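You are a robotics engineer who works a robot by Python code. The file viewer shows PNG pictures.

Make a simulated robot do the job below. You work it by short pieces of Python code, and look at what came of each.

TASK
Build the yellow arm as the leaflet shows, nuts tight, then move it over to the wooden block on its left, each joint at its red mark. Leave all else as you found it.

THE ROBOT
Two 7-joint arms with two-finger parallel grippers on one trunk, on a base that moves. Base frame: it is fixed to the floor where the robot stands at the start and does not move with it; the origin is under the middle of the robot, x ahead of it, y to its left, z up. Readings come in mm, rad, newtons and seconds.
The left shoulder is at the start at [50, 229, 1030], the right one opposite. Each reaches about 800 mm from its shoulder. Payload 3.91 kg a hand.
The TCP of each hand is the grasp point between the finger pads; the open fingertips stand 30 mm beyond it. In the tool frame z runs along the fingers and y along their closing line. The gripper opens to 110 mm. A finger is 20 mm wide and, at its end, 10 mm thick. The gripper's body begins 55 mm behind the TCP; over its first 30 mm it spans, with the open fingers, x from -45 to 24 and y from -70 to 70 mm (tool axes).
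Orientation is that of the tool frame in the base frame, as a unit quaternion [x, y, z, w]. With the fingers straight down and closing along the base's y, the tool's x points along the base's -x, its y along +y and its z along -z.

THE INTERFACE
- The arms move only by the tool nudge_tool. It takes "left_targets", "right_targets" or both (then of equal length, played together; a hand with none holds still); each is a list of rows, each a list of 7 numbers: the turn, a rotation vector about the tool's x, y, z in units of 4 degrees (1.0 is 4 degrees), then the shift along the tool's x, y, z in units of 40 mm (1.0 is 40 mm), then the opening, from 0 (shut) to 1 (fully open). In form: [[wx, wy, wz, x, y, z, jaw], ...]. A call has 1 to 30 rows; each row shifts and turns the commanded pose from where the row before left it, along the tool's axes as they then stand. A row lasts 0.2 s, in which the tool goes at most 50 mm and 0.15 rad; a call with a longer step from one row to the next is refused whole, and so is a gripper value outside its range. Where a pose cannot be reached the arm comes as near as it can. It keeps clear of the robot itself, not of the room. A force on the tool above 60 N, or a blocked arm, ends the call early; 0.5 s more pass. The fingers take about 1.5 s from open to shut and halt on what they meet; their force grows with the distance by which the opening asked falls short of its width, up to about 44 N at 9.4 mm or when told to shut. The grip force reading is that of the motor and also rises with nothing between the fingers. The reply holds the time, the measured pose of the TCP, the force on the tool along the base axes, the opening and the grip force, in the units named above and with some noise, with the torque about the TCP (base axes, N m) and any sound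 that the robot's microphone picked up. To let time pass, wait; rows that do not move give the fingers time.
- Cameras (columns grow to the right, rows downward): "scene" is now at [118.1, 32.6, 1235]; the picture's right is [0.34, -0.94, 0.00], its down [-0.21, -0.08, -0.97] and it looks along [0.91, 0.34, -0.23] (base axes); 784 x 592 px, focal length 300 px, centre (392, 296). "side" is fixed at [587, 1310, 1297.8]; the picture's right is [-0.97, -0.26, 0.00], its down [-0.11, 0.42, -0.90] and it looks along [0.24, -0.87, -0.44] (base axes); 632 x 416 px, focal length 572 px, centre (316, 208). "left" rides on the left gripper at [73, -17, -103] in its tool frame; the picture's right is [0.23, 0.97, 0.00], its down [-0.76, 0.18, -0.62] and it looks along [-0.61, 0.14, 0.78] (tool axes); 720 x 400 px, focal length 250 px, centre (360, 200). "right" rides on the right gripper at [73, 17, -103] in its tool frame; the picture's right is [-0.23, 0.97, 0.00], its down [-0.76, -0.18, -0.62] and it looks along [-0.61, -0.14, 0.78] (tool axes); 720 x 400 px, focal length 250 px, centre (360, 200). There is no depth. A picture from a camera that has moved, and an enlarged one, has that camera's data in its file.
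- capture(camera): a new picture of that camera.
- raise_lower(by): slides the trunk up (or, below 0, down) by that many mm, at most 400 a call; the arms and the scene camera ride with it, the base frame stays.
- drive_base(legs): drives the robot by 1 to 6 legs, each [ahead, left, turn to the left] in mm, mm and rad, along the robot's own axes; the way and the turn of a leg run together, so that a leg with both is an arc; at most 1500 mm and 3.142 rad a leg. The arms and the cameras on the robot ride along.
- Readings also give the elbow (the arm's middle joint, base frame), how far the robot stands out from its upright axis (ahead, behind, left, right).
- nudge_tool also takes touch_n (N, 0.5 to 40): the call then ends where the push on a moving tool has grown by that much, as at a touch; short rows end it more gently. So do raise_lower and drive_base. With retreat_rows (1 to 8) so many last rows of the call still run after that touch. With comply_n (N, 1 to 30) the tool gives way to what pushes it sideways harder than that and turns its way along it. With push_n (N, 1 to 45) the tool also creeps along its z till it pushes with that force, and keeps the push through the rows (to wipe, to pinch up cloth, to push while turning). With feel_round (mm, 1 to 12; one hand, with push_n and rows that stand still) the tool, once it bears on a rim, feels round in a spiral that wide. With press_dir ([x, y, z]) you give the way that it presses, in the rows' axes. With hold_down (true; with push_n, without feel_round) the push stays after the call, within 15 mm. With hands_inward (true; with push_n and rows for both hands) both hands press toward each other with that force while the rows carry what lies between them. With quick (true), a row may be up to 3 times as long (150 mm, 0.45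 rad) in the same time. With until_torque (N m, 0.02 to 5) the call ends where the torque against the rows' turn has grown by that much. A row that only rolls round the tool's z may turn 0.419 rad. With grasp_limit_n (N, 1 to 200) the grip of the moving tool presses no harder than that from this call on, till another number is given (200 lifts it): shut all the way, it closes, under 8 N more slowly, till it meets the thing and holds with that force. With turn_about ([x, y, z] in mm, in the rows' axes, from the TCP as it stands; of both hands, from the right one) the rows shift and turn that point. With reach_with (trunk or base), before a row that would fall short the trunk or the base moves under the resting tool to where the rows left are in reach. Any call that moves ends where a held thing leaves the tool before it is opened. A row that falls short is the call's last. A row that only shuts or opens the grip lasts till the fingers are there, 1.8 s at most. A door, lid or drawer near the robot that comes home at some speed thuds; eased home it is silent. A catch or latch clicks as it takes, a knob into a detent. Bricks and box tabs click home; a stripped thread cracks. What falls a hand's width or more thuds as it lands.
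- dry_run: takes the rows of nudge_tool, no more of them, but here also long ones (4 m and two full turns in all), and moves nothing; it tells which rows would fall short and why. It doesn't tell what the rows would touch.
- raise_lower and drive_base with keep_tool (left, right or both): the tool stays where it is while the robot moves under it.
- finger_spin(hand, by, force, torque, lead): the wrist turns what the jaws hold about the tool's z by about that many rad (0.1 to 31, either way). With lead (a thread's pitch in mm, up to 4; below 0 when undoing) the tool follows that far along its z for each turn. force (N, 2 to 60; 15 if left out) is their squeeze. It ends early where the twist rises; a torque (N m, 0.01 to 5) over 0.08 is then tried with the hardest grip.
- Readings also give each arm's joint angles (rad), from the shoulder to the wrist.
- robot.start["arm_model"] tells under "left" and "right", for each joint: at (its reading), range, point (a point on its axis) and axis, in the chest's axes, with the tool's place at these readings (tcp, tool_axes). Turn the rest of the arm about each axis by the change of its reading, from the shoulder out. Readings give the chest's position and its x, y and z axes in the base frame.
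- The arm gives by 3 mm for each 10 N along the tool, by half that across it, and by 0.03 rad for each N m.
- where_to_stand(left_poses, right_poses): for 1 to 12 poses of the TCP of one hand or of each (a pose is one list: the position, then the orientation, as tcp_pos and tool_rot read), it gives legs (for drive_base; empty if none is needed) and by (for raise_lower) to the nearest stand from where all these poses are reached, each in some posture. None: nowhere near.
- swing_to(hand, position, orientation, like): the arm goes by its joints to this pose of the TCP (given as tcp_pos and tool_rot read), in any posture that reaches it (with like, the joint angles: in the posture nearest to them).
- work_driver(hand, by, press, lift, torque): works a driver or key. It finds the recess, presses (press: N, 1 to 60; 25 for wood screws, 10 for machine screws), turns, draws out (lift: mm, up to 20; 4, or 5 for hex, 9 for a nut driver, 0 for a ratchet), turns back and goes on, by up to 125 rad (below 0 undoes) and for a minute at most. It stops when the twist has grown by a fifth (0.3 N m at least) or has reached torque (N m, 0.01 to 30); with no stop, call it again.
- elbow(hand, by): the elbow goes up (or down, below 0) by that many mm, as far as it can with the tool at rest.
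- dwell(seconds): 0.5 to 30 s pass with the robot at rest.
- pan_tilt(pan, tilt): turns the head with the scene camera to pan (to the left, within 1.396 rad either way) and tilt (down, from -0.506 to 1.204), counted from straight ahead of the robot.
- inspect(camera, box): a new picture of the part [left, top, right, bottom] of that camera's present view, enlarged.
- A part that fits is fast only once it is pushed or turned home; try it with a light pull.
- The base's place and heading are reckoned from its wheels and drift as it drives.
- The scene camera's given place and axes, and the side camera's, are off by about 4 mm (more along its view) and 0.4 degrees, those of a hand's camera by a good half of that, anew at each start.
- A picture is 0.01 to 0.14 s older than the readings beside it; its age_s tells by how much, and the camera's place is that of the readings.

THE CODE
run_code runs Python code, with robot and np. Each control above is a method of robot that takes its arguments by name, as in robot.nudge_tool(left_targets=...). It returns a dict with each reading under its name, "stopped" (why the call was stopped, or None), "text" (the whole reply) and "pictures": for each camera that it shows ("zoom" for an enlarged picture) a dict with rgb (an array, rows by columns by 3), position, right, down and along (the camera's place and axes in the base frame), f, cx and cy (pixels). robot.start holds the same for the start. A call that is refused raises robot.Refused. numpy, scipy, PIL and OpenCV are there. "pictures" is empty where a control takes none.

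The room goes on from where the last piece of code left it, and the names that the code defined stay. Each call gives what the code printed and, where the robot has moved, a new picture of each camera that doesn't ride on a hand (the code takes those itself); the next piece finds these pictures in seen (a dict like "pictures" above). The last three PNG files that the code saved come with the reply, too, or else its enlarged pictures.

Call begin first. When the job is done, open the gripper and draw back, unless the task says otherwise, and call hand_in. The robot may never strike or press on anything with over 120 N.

Request:
begin()

```text
The code runs in /workdir/runs/start0.
t: 0.0
left_tcp_pos: [442.7, 361.4, 1027.0]
left_tool_rot: [0.0, 1.0, 0.0, -0.001]
left_contact_force: [0.7, 0.4, -0.4]
left_wrist_torque: [-0.02, 0.0, 0.03]
left_grip_width: 110.4
left_finger_force: 0.0
left_joint angles: [-0.45, 2.286, 0.557, 1.597, 2.203, -1.546, 0.375]
left_elbow: [156.4, 455.4, 1211.7]
right_tcp_pos: [471.3, -107.6, 984.1]
right_tool_rot: [0.0, 1.0, 0.0, 0.0]
right_contact_force: [-0.1, -0.5, -0.8]
right_wrist_torque: [0.02, 0.0, 0.0]
right_grip_width: 110.0
right_finger_force: 0.0
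right_joint angles: [1.599, 0.443, -1.145, 1.562, -1.548, 2.009, -2.011]
right_elbow: [334.6, -345.2, 1044.2]
trunk travel left (down, up): [-250.0, 253.0]
robot x, y, heading: [-2.1, -3.3, -0.0]
stands out: [517.0, 295.0, 528.0, 416.0]
chest position: [-0.3, 0.0, 1030.3]
chest axes: [[1.0, 0.0, 0.0], [0.0, 1.0, 0.0], [0.0, 0.0, 1.0]]
head pan, tilt: [0.353, 0.229]
at 0 s; pictures: scene, side
```

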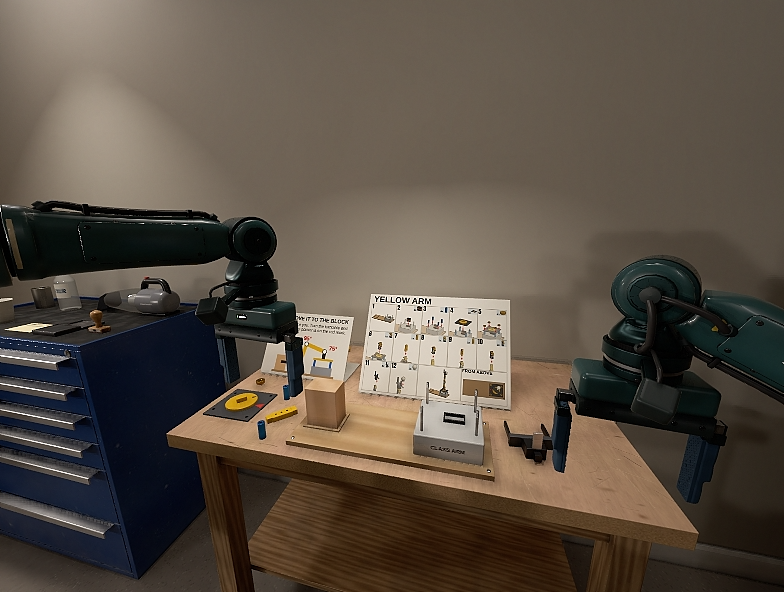

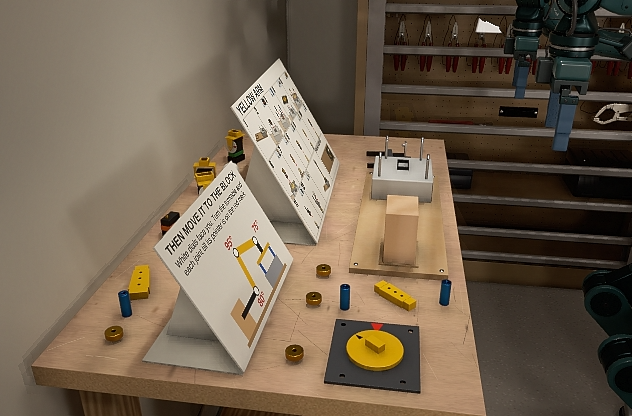

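```python
r=robot.inspect(camera="scene", box=[350,285,520,415])
r=robot.inspect(camera="scene", box=[255,305,365,390])
r=robot.inspect(camera="side", box=[130,140,330,390])
print(robot.start.keys())
print(robot.start["arm_model"])
```

```text
dict_keys(['stopped', 'text', 't', 'left_tcp_pos', 'left_tool_rot', 'left_contact_force', 'left_wrist_torque', 'left_grip_width', 'left_finger_force', 'left_joint angles', 'left_elbow', 'right_tcp_pos', 'right_tool_rot', 'right_contact_force', 'right_wrist_torque', 'right_grip_width', 'right_finger_force', 'right_joint angles', 'right_elbow', 'trunk travel left (down, up)', 'robot x, y, heading', 'stands out', 'chest position', 'chest axes', 'head pan, tilt', 'pictures', 'arm_model'])
{'left': {'at': [-0.44942, 2.28638, 0.55693, 1.5968, 2.20226, -1.54584, 0.37542], 'range': [[-1.15192, 2.96706], [-0.40143, 2.56563], [-2.56563, 2.56563], [0.03491, 2.51327], [-2.86234, 2.86234], [-2.00713, 2.00713], [-3.00197, 3.00197]], 'point': [[50.0, 164.6, 0.0], [50.0, 229.0, 0.0], [76.5, 299.2, 55.0], [157.1, 456.0, 183.0], [252.6, 435.8, 192.4], [442.4, 361.1, 187.3], [442.4, 361.1, 132.3]], 'axis': [[0.0, -1.0, 0.0], [0.9007, 0.0, -0.4345], [-0.285, -0.7547, -0.5909], [0.1976, 0.5569, -0.8067], [-0.9302, 0.3662, 0.0249], [-0.3663, -0.9305, -0.0003], [-0.0002, -0.0003, 1.0]], 'slides': [False, False, False, False, False, False, False], 'tcp': [442.4, 361.1, -2.7], 'tool_axes': [[-1.0, -0.0004, -0.0002], [-0.0004, 1.0, 0.0003], [0.0002, 0.0003, -1.0]]}, 'right': {'at': [1.59802, 0.44244, -1.14459, 1.56259, -1.54758, 2.0087, -2.01114], 'range': [[-1.15192, 2.96706], [-0.40143, 2.56563], [-2.56563, 2.56563], [0.03491, 2.51327], [-2.86234, 2.86234], [-2.00713, 2.00713], [-3.00197, 3.00197]], 'point': [[50.0, -164.6, 0.0], [50.0, -229.0, 0.0], [134.0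, -268.8, 2.3], [337.6, -345.3, 16.1], [392.7, -275.3, 57.2], [471.4, -108.2, 143.7], [471.4, -108.2, 88.7]], 'axis': [[0.0, -1.0, 0.0], [0.0271, 0.0, -0.9996], [0.9034, -0.4282, 0.0245], [-0.2017, -0.3736, 0.9054], [0.3859, 0.8193, 0.4241], [-0.9046, 0.4262, -0.0001], [0.0001, 0.0, -1.0]], 'slides': [False, False, False, False, False, False, False], 'tcp': [471.4, -108.2, -46.3], 'tool_axes': [[-1.0, -0.0002, -0.0001], [-0.0002, 1.0, 0.0], [0.0001, 0.0, -1.0]]}}
at 0 s; pictures: 002_zoom.png, 003_zoom.png, 004_zoom.png
```

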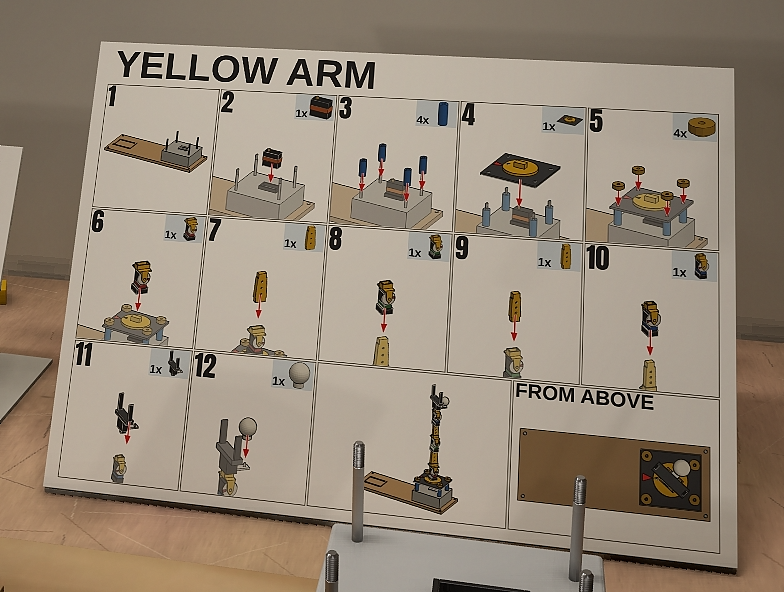

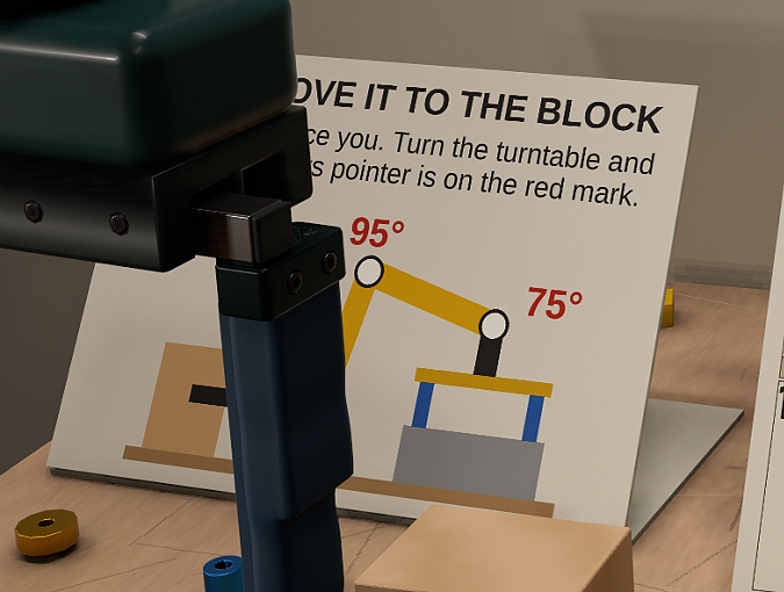

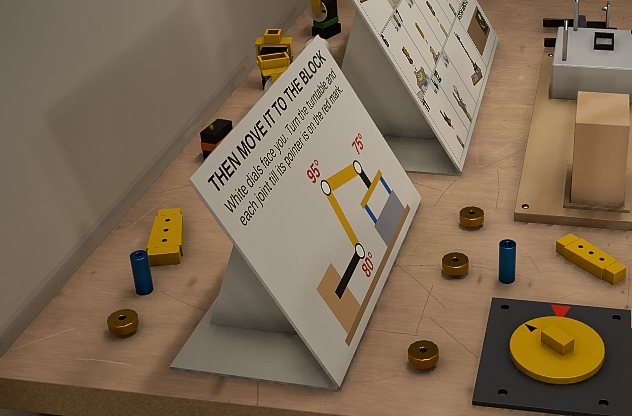

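```python
r=robot.inspect(camera="scene", box=[368,300,452,363])
r=robot.inspect(camera="scene", box=[440,300,515,363])
r=robot.inspect(camera="scene", box=[358,350,458,410])
```

```text
at 0 s; pictures: 005_zoom.png, 006_zoom.png, 007_zoom.png
```

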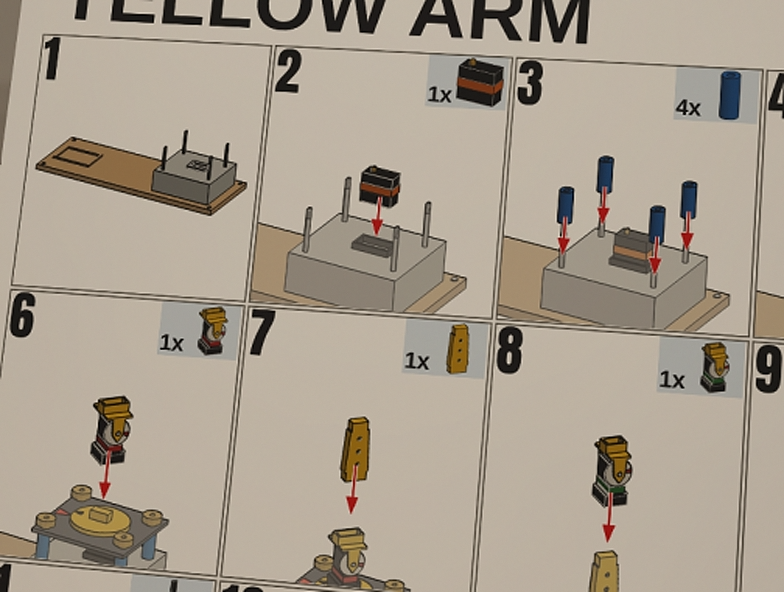

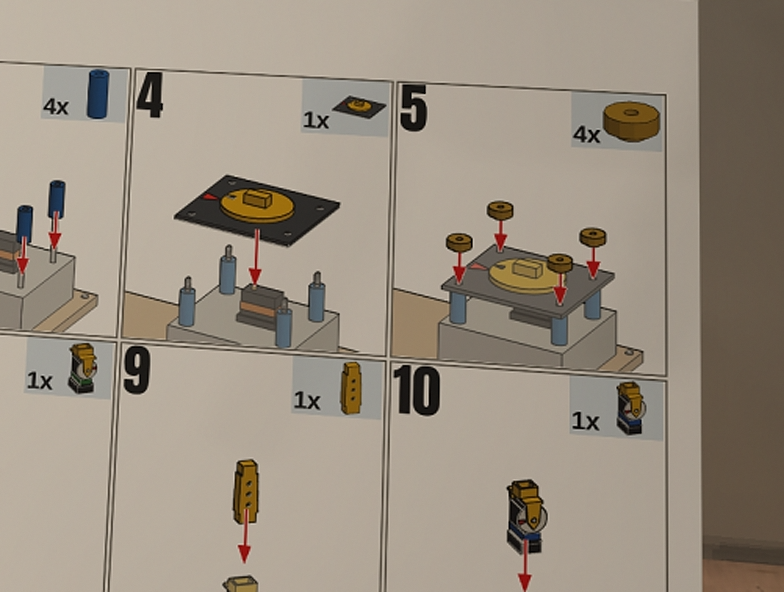

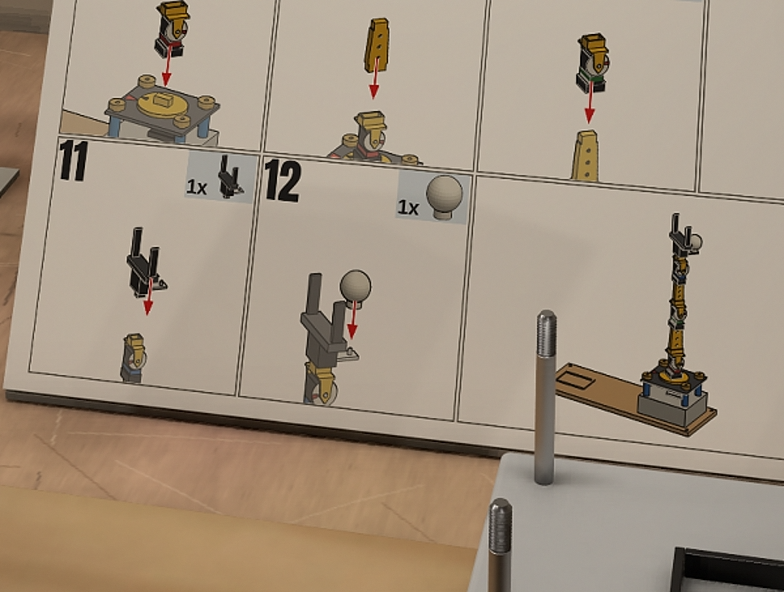

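```python
import numpy as np, cv2, time
from PIL import Image
from scipy.spatial.transform import Rotation as Rot
np.set_printoptions(precision=1, suppress=True, linewidth=160)
def ray(p,u,v):
    d=np.array(p['along'])+np.array(p['right'])*(u-p['cx'])/p['f']+np.array(p['down'])*(v-p['cy'])/p['f']
    return np.array(p['position'],float), d/np.linalg.norm(d)
def onz(p,u,v,z):
    o,d=ray(p,u,v); return o+d*(z-o[2])/d[2]
def proj(p,X):
    X=np.array(X,float)-np.array(p['position'])
    a=X@np.array(p['along'])
    return np.stack([p['cx']+p['f']*(X@np.array(p['right']))/a, p['cy']+p['f']*(X@np.array(p['down']))/a],-1)
def tri(*obs):
    A=np.zeros((3,3));b=np.zeros(3);R=[]
    for p,u,v in obs:
        o,d=ray(p,u,v);M=np.eye(3)-np.outer(d,d);A+=M;b+=M@o;R.append((M,o))
    X=np.linalg.solve(A,b)
    return X,[round(float(np.linalg.norm(M@(X-o))),2) for M,o in R]
def save(p,name,scale=1):
    im=p['rgb'] if isinstance(p,dict) else p
    im=Image.fromarray(np.asarray(im).astype(np.uint8))
    if scale!=1: im=im.resize((int(im.width*scale),int(im.height*scale)),Image.LANCZOS)
    im.save(name+'.png')
def cap(c):
    r=robot.capture(camera=c); return r['pictures'][c]
def zoom(c,box):
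    r=robot.inspect(camera=c,box=[int(b) for b in box]); return r['pictures']['zoom']
S0=robot.start['pictures']['scene']; D0=robot.start['pictures']['side']
print({k:v for k,v in S0.items() if k!='rgb'})
print({k:v for k,v in D0.items() if k!='rgb'})
print(tri((S0,167,434),(D0,483,414)))
print('spacer',tri((S0,262,422),(D0,446,281)))
print('block', tri((S0,304,390),(D0,417,215)))
print('plate', tri((S0,203,414),(D0,420,392)))
L=cap('left');R=cap('right')
save(L,'L',1.5);save(R,'R',1.5)
z=zoom('side',[140,110,300,250]); save(z,'z')
```

```text
{'position': array([ 118.1,   32.6, 1235. ]), 'right': array([ 0.3, -0.9,  0. ]), 'down': array([-0.2, -0.1, -1. ]), 'along': array([ 0.9,  0.3, -0.2]), 'f': 299.9, 'cx': 392.0, 'cy': 296.0, 'age_s': 0.038}
{'position': array([ 587. , 1310. , 1297.8]), 'right': array([-1. , -0.3,  0. ]), 'down': array([-0.1,  0.4, -0.9]), 'along': array([ 0.2, -0.9, -0.4]), 'f': 571.5, 'cx': 316.0, 'cy': 208.0, 'age_s': 0.077}
(array([520.3, 747.3, 754.8]), [4.74, 4.74])
spacer (array([586.1, 521.3, 797.9]), [2.71, 2.71])
block (array([644.3, 442. , 866. ]), [5.15, 5.15])
plate (array([601.3, 733.7, 758.7]), [3.33, 3.33])
at 0 s; pictures: L.png, R.png, z.png
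```

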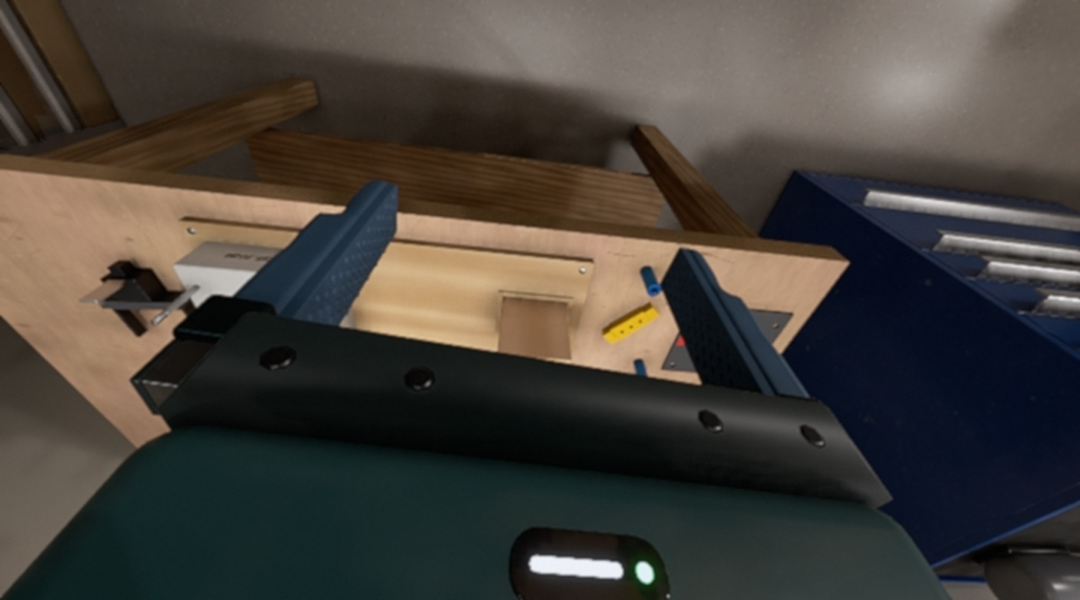

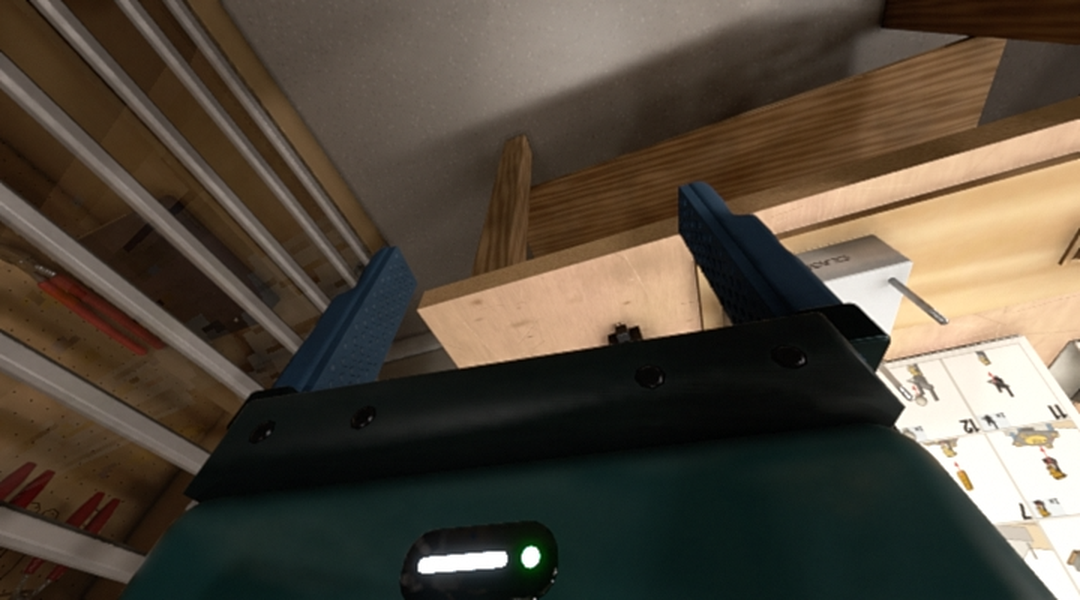

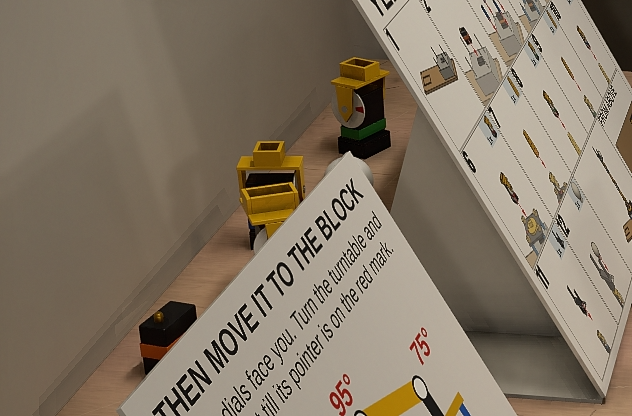

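```python
np.set_printoptions(precision=2, suppress=True, linewidth=160)
ST={'r':robot.start}
JAW={'left':1.0,'right':1.0}
def upd(r):
    if 'left_tcp_pos' in r: ST['r']=r
    return r
def pose(h):
    r=ST['r']; return np.array(r[h+'_tcp_pos'],float), Rot.from_quat(r[h+'_tool_rot'])
def rep(h=None,r=None):
    r=r or ST['r']
    for k in ([h] if h else ['left','right']):
        R=Rot.from_quat(r[k+'_tool_rot']).as_matrix()
        print(k,'p',np.array(r[k+'_tcp_pos']),'y',np.round(R[:,1],3).tolist(),'z',np.round(R[:,2],3).tolist(),'F',np.array(r[k+'_contact_force']),'T',np.array(r[k+'_wrist_torque']),'w',r[k+'_grip_width'],'f',r[k+'_finger_force'])
    if r.get('stopped'): print('STOPPED:',r['stopped'])
def extra(r):
    known=('t:','left_','right_','trunk travel','robot x','stands out','chest ','head pan','at ')
    for l in r['text'].splitlines():
        if not l.startswith(known): print('  >>',l)
def mkrows(p0,R0,p1,R1,jaw,step=25.,rstep=0.10,n=None):
    p0=np.array(p0,float);p1=np.array(p1,float)
    rv=(R0.inv()*R1).as_rotvec()
    if n is None: n=max(1,int(np.ceil(np.linalg.norm(p1-p0)/step)),int(np.ceil(np.linalg.norm(rv)/rstep)))
    rows=[];Rc=R0
    for i in range(n):
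        d=Rc.inv().apply((p1-p0)/n)
        rows.append(list(np.degrees(rv/n)/4)+list(d/40)+[jaw])
        Rc=Rc*Rot.from_rotvec(rv/n)
    return [[float(x) for x in r] for r in rows]
def nudge(h,rows,**kw):
    r=upd(robot.nudge_tool(**{h+'_targets':rows},**kw)); JAW[h]=rows[-1][6]
    extra(r)
    return r
def down(yaw_deg=0):
    # fingers down; yaw 0: closing along base y, camera toward robot
    return Rot.from_euler('z',yaw_deg,degrees=True)*Rot.from_quat([0,1,0,0])
r=upd(robot.raise_lower(by=250)); print(r['text'])
r=upd(robot.pan_tilt(pan=0.35,tilt=0.75))
S1=cap('scene')
```

```text
t: 3.6
left_tcp_pos: [442.4, 361.0, 1277.1]
left_tool_rot: [0.0, 1.0, 0.0, -0.001]
left_contact_force: [-0.4, 0.5, 0.0]
left_wrist_torque: [-0.01, 0.03, 0.01]
left_grip_width: 110.4
left_finger_force: 0.0
left_joint angles: [-0.449, 2.288, 0.559, 1.593, 2.204, -1.55, 0.374]
left_elbow: [159.6, 457.4, 1463.0]
right_tcp_pos: [470.9, -106.9, 1232.8]
right_tool_rot: [0.0, 1.0, 0.0, 0.0]
right_contact_force: [0.5, -0.1, 0.3]
right_wrist_torque: [0.02, -0.02, 0.02]
right_grip_width: 110.0
right_finger_force: 0.0
right_joint angles: [1.602, 0.442, -1.145, 1.56, -1.545, 2.011, -2.011]
right_elbow: [338.3, -344.9, 1293.6]
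trunk travel left (down, up): [-500.0, 3.0]
robot x, y, heading: [-2.1, -3.3, -0.0]
stands out: [517.0, 295.0, 528.0, 416.0]
chest position: [0.7, 0.7, 1277.5]
chest axes: [[1.0, 0.0, 0.0], [0.0, 1.0, 0.0], [0.0, 0.0, 1.0]]
head pan, tilt: [0.353, 0.229]
at 5 s; pictures: scene, side
```

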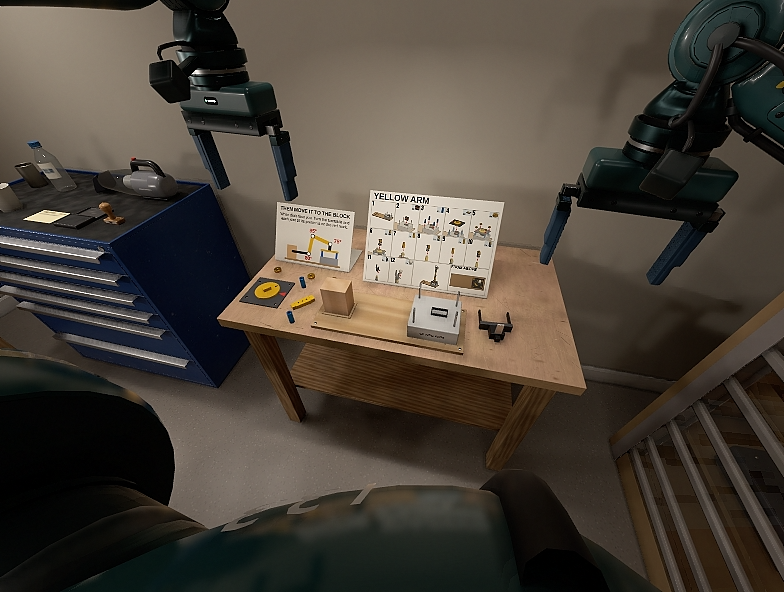

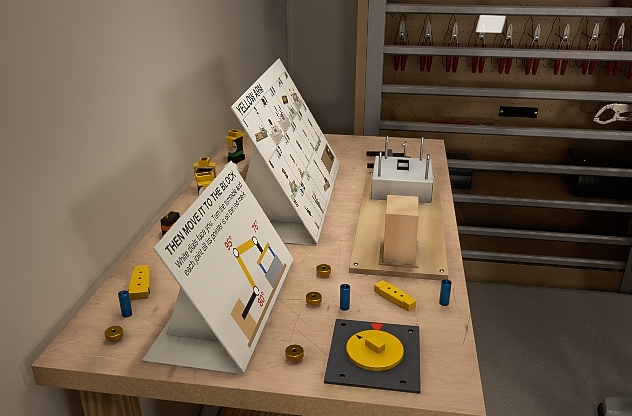

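```python
a=zoom('scene',[265,195,370,275]); save(a,'a')
b=zoom('scene',[395,265,525,360]); save(b,'b')
c=zoom('scene',[230,255,365,345]); save(c,'c')
print(b['position'],b['f'])
for n,(u,v) in dict(FL=(217,319),FR=(586,388),BR=(549,249)).items(): print(n,onz(S1,u,v,755))
for n,(u,v) in dict(BLc=(32,366),BR=(326,134),FR=(443,139),sp_back=(126,316),nut_b=(114,337),link_b=(139,287),servo=(168,236),jg=(236,160),j2=(205,190),sign2=(245,373),sign2b=(143,360),sign1=(317,245),sign1r=(340,163)).items(): print(n,onz(D0,u,v,755))
```

```text
[ 108.1   28.9 1435.3] 1808.6
FL [512.01 751.18 755.  ]
FR [ 645.13 -291.65  755.  ]
BR [1272.21 -213.98  755.  ]
BLc [1128.21  818.04  755.  ]
BR [ 982.59 -260.8   755.  ]
FR [ 644.78 -305.7   755.  ]
sp_back [1065.36  682.72  755.  ]
nut_b [1054.28  732.93  755.  ]
link_b [1088.65  605.25  755.  ]
servo [1128.62  430.16  755.  ]
jg [1158.27    7.86  755.  ]
j2 [1153.82  206.63  755.  ]
sign2 [838.27 753.79 755.  ]
sign2b [986.25 766.78 755.  ]
sign1 [835.31 387.76 755.  ]
sign1r [889.6  -42.73 755.  ]
at 5 s; pictures: a.png, b.png, c.png
```

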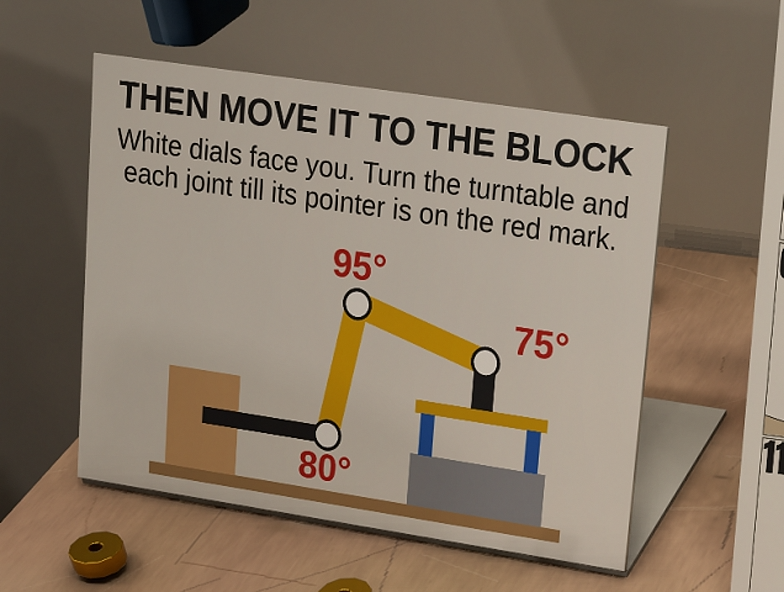

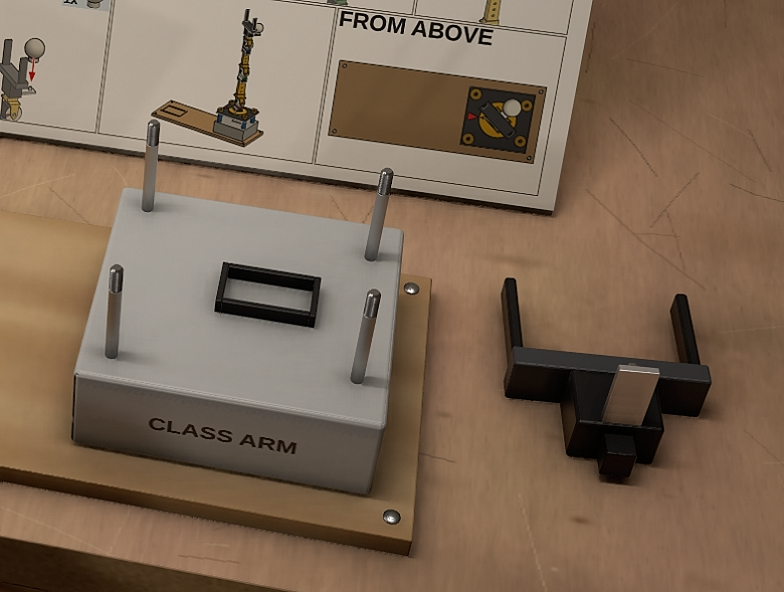

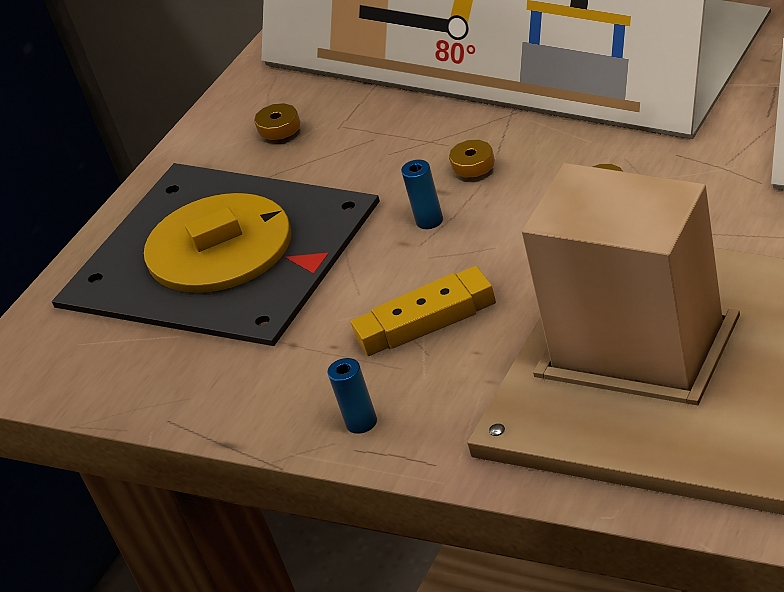

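```python
upd(robot.pan_tilt(pan=-0.9,tilt=0.6)); A=cap('scene'); save(A,'a')
upd(robot.pan_tilt(pan=1.1,tilt=0.6)); B=cap('scene'); save(B,'b')
upd(robot.pan_tilt(pan=0.2,tilt=0.6))
q=down(0).as_quat().tolist()
for P in ([1155,207,800],[1158,8,800],[1128,430,780],[1054,733,765],[680,100,850]):
    for h in ('left','right'):
        try:
            r=robot.where_to_stand(**{h+'_poses':[P+q]}); print(P,h,r['text'])
        except Exception as e: print(P,h,e)
```

```text
[1155, 207, 800] left legs: [[375.0, 75.0, 0.0], [0.0, 0.0, -1.047]]
by: -300.0
[1155, 207, 800] right legs: [[375.0, 75.0, 0.0], [0.0, 0.0, 1.571]]
by: -300.0
[1158, 8, 800] left legs: [[375.0, -75.0, 0.0], [0.0, 0.0, -1.047]]
by: -300.0
[1158, 8, 800] right legs: [[375.0, 75.0, 0.0], [0.0, 0.0, 1.047]]
by: -300.0
[1128, 430, 780] left legs: None
by: None
[1128, 430, 780] right legs: None
by: None
[1054, 733, 765] left legs: [[300.0, 450.0, 0.0], [0.0, 0.0, -1.047]]
by: -300.0
[1054, 733, 765] right legs: [[300.0, 450.0, 0.0], [0.0, 0.0, 1.571]]
by: -300.0
[680, 100, 850] left legs: [[225.0, 0.0, 0.0]]
by: 0.0
[680, 100, 850] right legs: [[300.0, 75.0, 0.0]]
by: 0.0
at 11 s; pictures: scene, side, a.png, b.png
```

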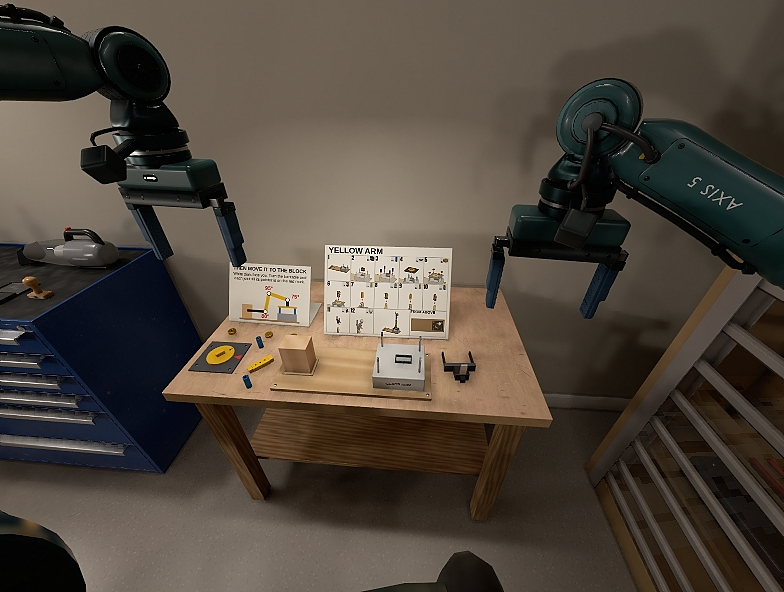

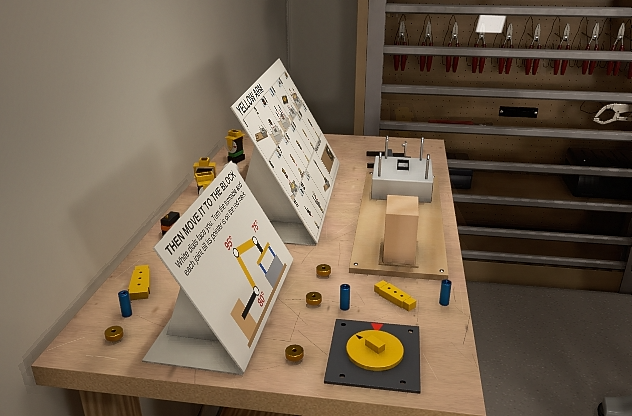

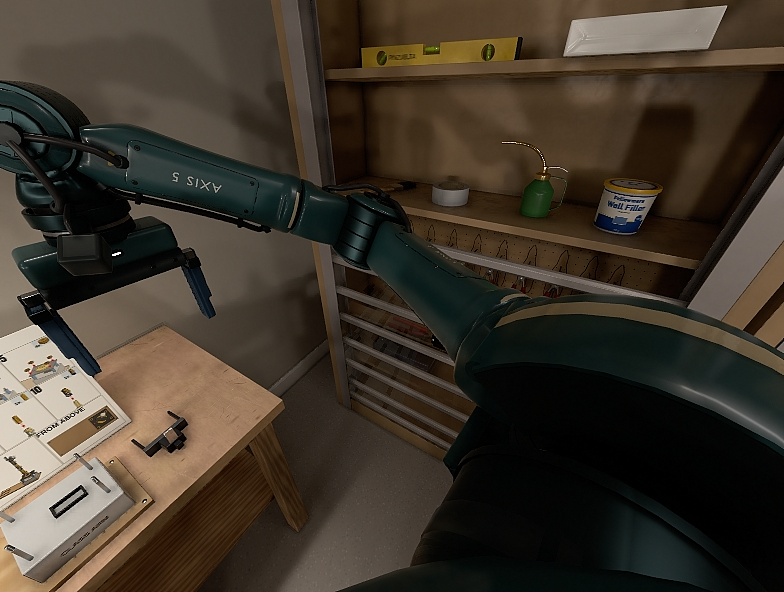

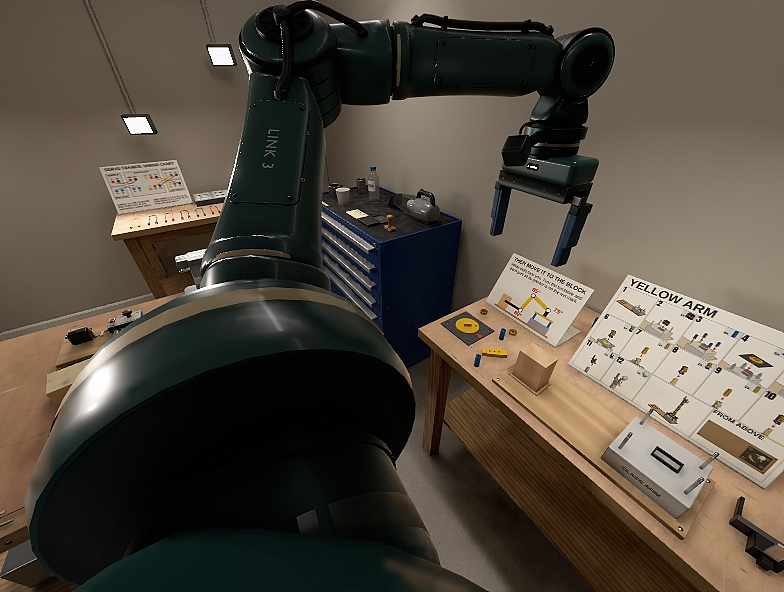

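```python
S2=seen['scene']
print('shelf front floor',onz(A,351,408,0),onz(A,443,459,0),onz(S2,586,470,0),onz(S2,640,590,0))
print('cabinet',onz(S2,164,473,0),onz(S2,0,462,0))
print('legs',onz(S2,266,500,0),onz(S2,483,521,0))
print('shelf', onz(S2,256,452,200),onz(S2,480,475,200))
print('other table',onz(B,0,335,755),onz(B,150,295,755),onz(B,0,553,755))
print('table',onz(S2,163,395,755),onz(S2,552,420,755),onz(S2,496,282,755))
print('sign1 top',tri((S2,326,245),(D0,231,106)),tri((S2,452,249),(D0,279,58)))
print('sign2 top',tri((S2,229,264),(D0,153,247)),tri((S2,311,266),(D0,233,161)))
print('sign1 bot',tri((S2,324,333),(D0,317,244)),tri((S2,449,338),(D0,340,163)))
upd(robot.pan_tilt(pan=1.39,tilt=1.2)); B2=cap('scene'); save(B2,'a')
upd(robot.pan_tilt(pan=0.0,tilt=1.2)); B3=cap('scene'); save(B3,'b')
upd(robot.pan_tilt(pan=0.2,tilt=0.6))
```

```text
shelf front floor [ 893.96 -727.13    0.  ] [ 353.14 -800.53    0.  ] [ 970.94 -723.58   -0.  ] [ 570.07 -779.15    0.  ]
cabinet [ 569.55 1177.9     0.  ] [ 456.86 1977.24    0.  ]
legs [562.97 660.01   0.  ] [ 670.63 -247.85    0.  ]
shelf [655.33 708.48 200.  ] [ 749.16 -206.5   200.  ]
other table [-777.21 1381.1   755.  ] [-352.   1438.06  755.  ] [-479.88  568.42  755.  ]
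table [507.7  742.24 755.  ] [ 640.98 -291.52  755.  ] [1304.53 -205.21  755.  ]
sign1 top (array([ 979.58,  418.93, 1023.3 ]), [2.47, 2.47]) (array([1031.49,    4.61, 1023.42]), [2.01, 2.01])
sign2 top (array([933.78, 776.44, 943.14]), [8.05, 8.05]) (array([958.21, 475.67, 946.93]), [0.82, 0.82])
sign1 bot (array([830.89, 400.68, 763.71]), [1.39, 1.39]) (array([885.12, -19.2 , 765.46]), [1.27, 1.27])
at 16 s; pictures: scene, side, a.png, b.png
```

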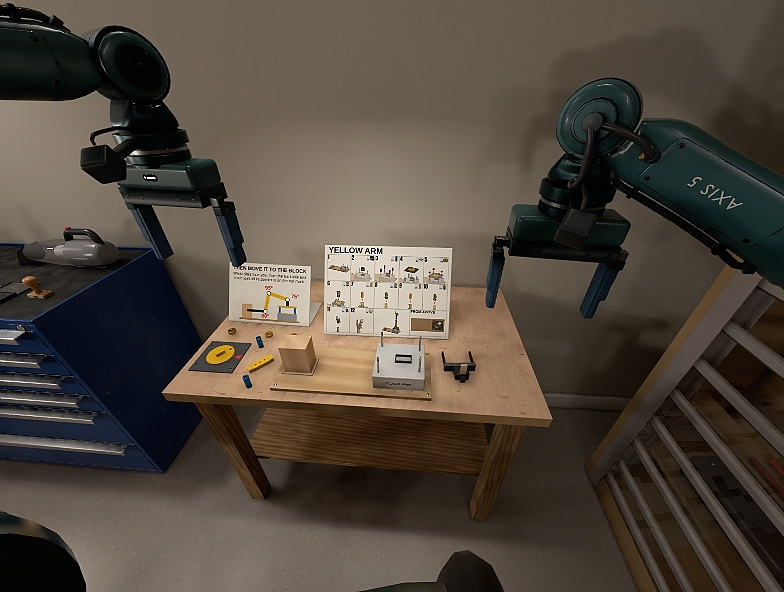

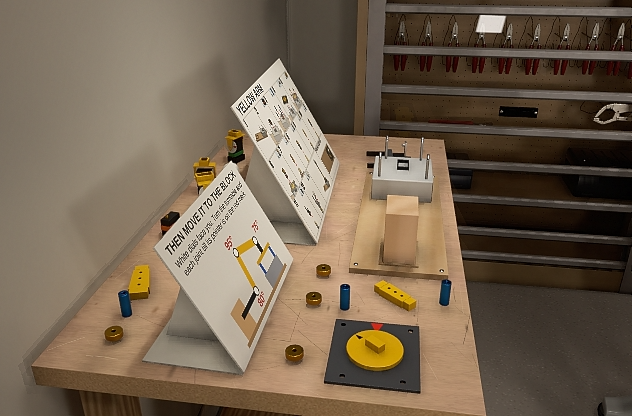

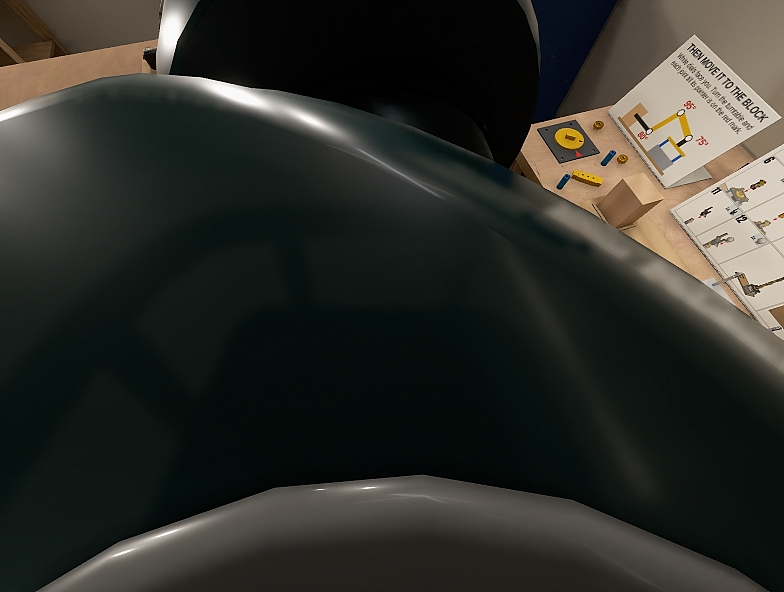

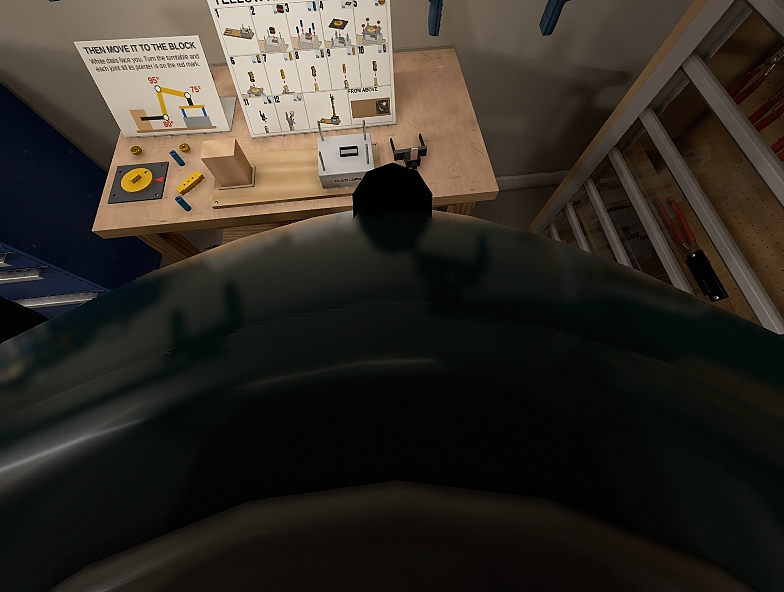

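```python
AM=robot.start['arm_model']
def fk_chest(h,q):
    m=AM[h];R=np.eye(3);t=np.zeros(3);pts=[]
    for i in range(7):
        p=np.array(m['point'][i]);a=np.array(m['axis'][i]);a=a/np.linalg.norm(a)
        pts.append(R@p+t)
        Ri=Rot.from_rotvec(a*(q[i]-m['at'][i])).as_matrix()
        t=R@(p-Ri@p)+t;R=R@Ri
    return R@np.array(m['tcp'])+t, R@np.array(m['tool_axes']).T, np.array(pts)
def chest(r=None):
    r=r or ST['r']; return np.array(r['chest position']),np.array(r['chest axes']).T
def fk(h,q=None,ch=None):
    c,C=ch or chest()
    if q is None:q=ST['r'][h+'_joint angles']
    p,R,pts=fk_chest(h,q); return c+C@p,C@R,c+pts@C.T
print(fk('left')[0],ST['r']['left_tcp_pos'],fk('right')[0],ST['r']['right_tcp_pos'])
p,R=pose('right')
Rt=Rot.from_euler('y',45,degrees=True)*R
print(Rt.as_matrix()[:,2])
rows=mkrows(p,R,p+[-20,-60,0],Rt,1.0)
print(robot.dry_run(right_targets=rows)['text'])
```

```text
[ 443.01  362.09 1276.65] [442.9, 361.2, 1276.5] [ 472.32 -107.93 1232.85] [471.2, -107.7, 1232.7]
[-0.71  0.   -0.71]
every row is in reach
at 16 s; pictures: scene, side
```

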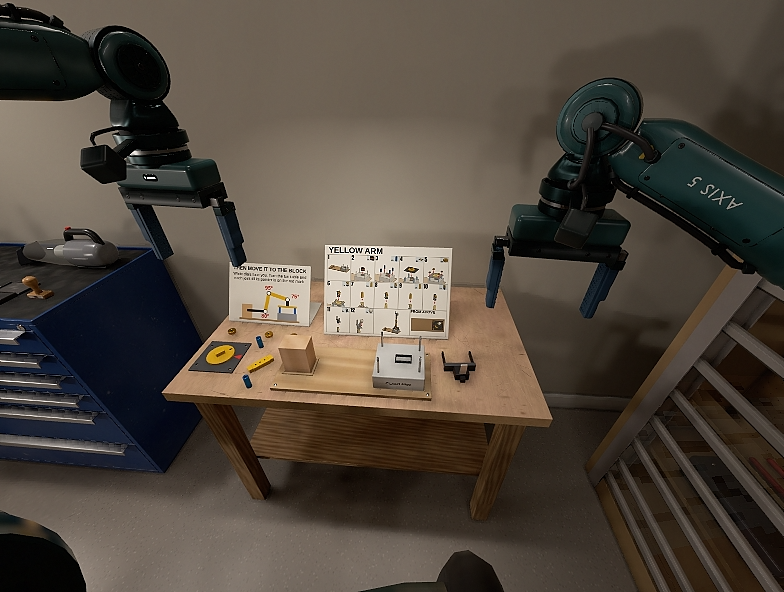

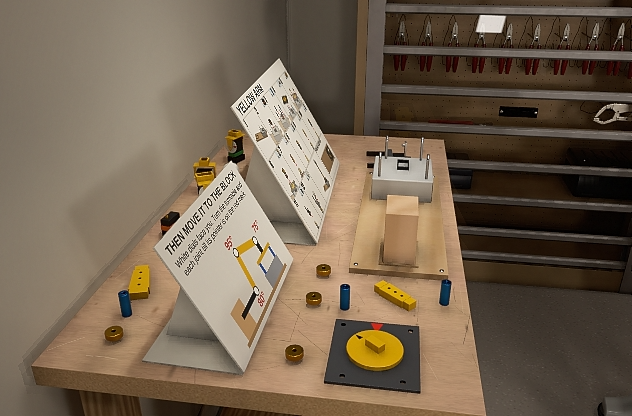

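```python
def go(h,p1=None,R1=None,jaw=None,step=25.,rstep=0.10,check=True,hold=0,**kw):
    p,R=pose(h)
    p1=p if p1 is None else np.array(p1,float); R1=R if R1 is None else R1
    jaw=JAW[h] if jaw is None else jaw
    rows=mkrows(p,R,p1,R1,jaw,step,rstep)
    rows+= [[0,0,0,0,0,0,jaw]]*hold
    if check and len(rows)<=30:
        t=robot.dry_run(**{h+'_targets':rows})['text']
        if 'every row is in reach' not in t: raise RuntimeError('dry: '+t)
    for i in range(0,len(rows),30):
        r=nudge(h,rows[i:i+30],**kw)
        if r['stopped']: print('STOPPED',r['stopped']); break
    return r
P_r0,R_r0=pose('right')
r=go('right',p+[-20,-60,0],Rt); rep('right')
C=cap('right'); save(C,'a',1.5)
```

```text
>> right joints allow a turn about the tool's z of: [5.585, -0.349]
right p [ 451.6 -167.7 1233.1] y [0.0, 1.0, 0.0] z [-0.709, 0.0, -0.705] F [0.  1.2 0.8] T [-0.03  0.   -0.01] w 110.0 f 0.0
at 19 s; pictures: scene, side, a.png
```

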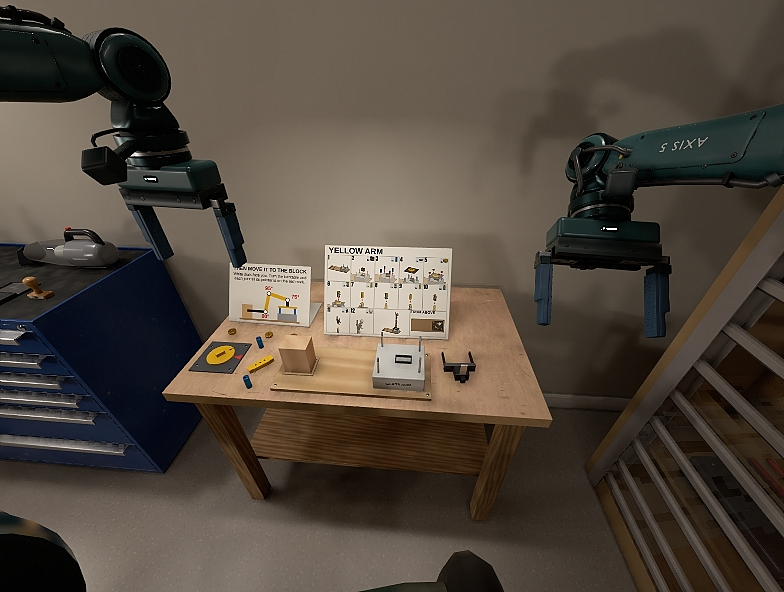

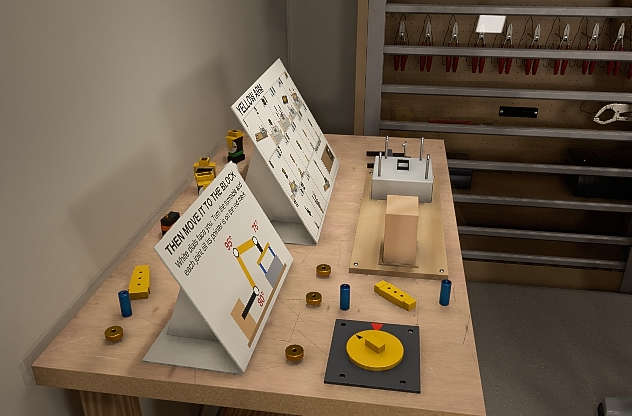

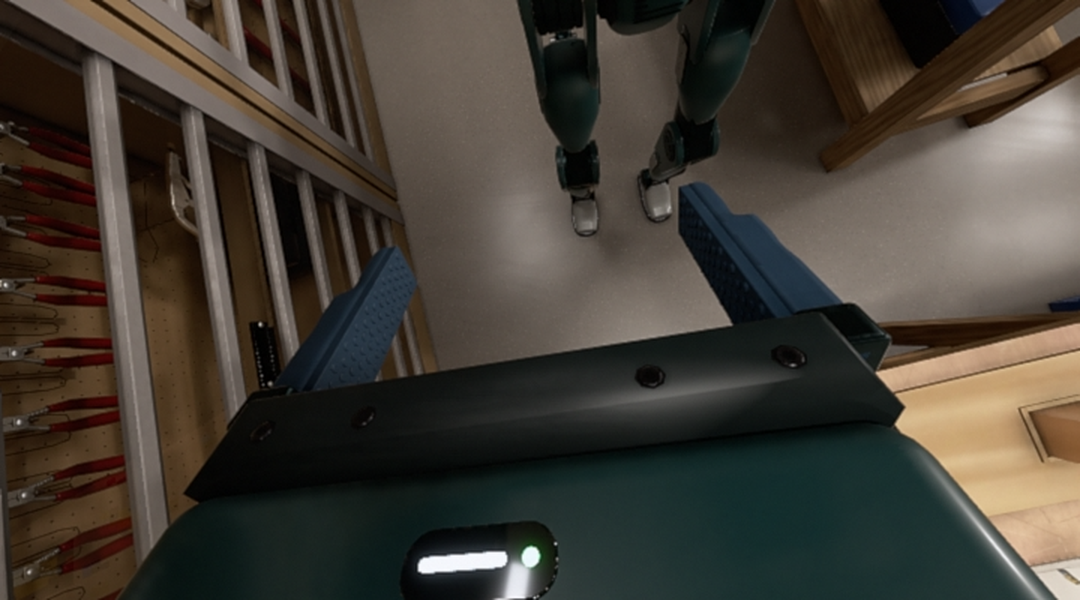

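```python
print('feet',onz(C,585/1.5,236/1.5,10),onz(C,660/1.5,222/1.5,10),'leg behind',onz(C,828/1.5,170/1.5,0))
p,R=pose('right')
Rt2=Rot.from_euler('y',75,degrees=True)*R_r0
try:
    r=go('right',[400,-250,1150],Rt2); rep('right')
except Exception as e: print(e)
C2=cap('right'); save(C2,'a',1.5)
print(ST['r']['stands out'])
```

```text
feet [  97.74 -141.08   10.  ] [102.14 126.73  10.  ] leg behind [ 38.31 698.26   0.  ]
dry: right hand would fall short: row 1, 2, 3, 4, 5, 6 (row 1: joint 3, 6 at its end (1 is at the shoulder); short by 10.0 mm and 0.052 rad; no clear posture reaches the last pose from here; it does with the base 100.0 mm ahead and 0.0 to the left; it does with the tool turned by [0.0, -0.262, 0.0] rad about the base axes; with reach_with the robot looks for a place from which the rows are in reach)
[642.0, 295.0, 528.0, 354.0]
at 19 s; pictures: scene, side, a.png
```

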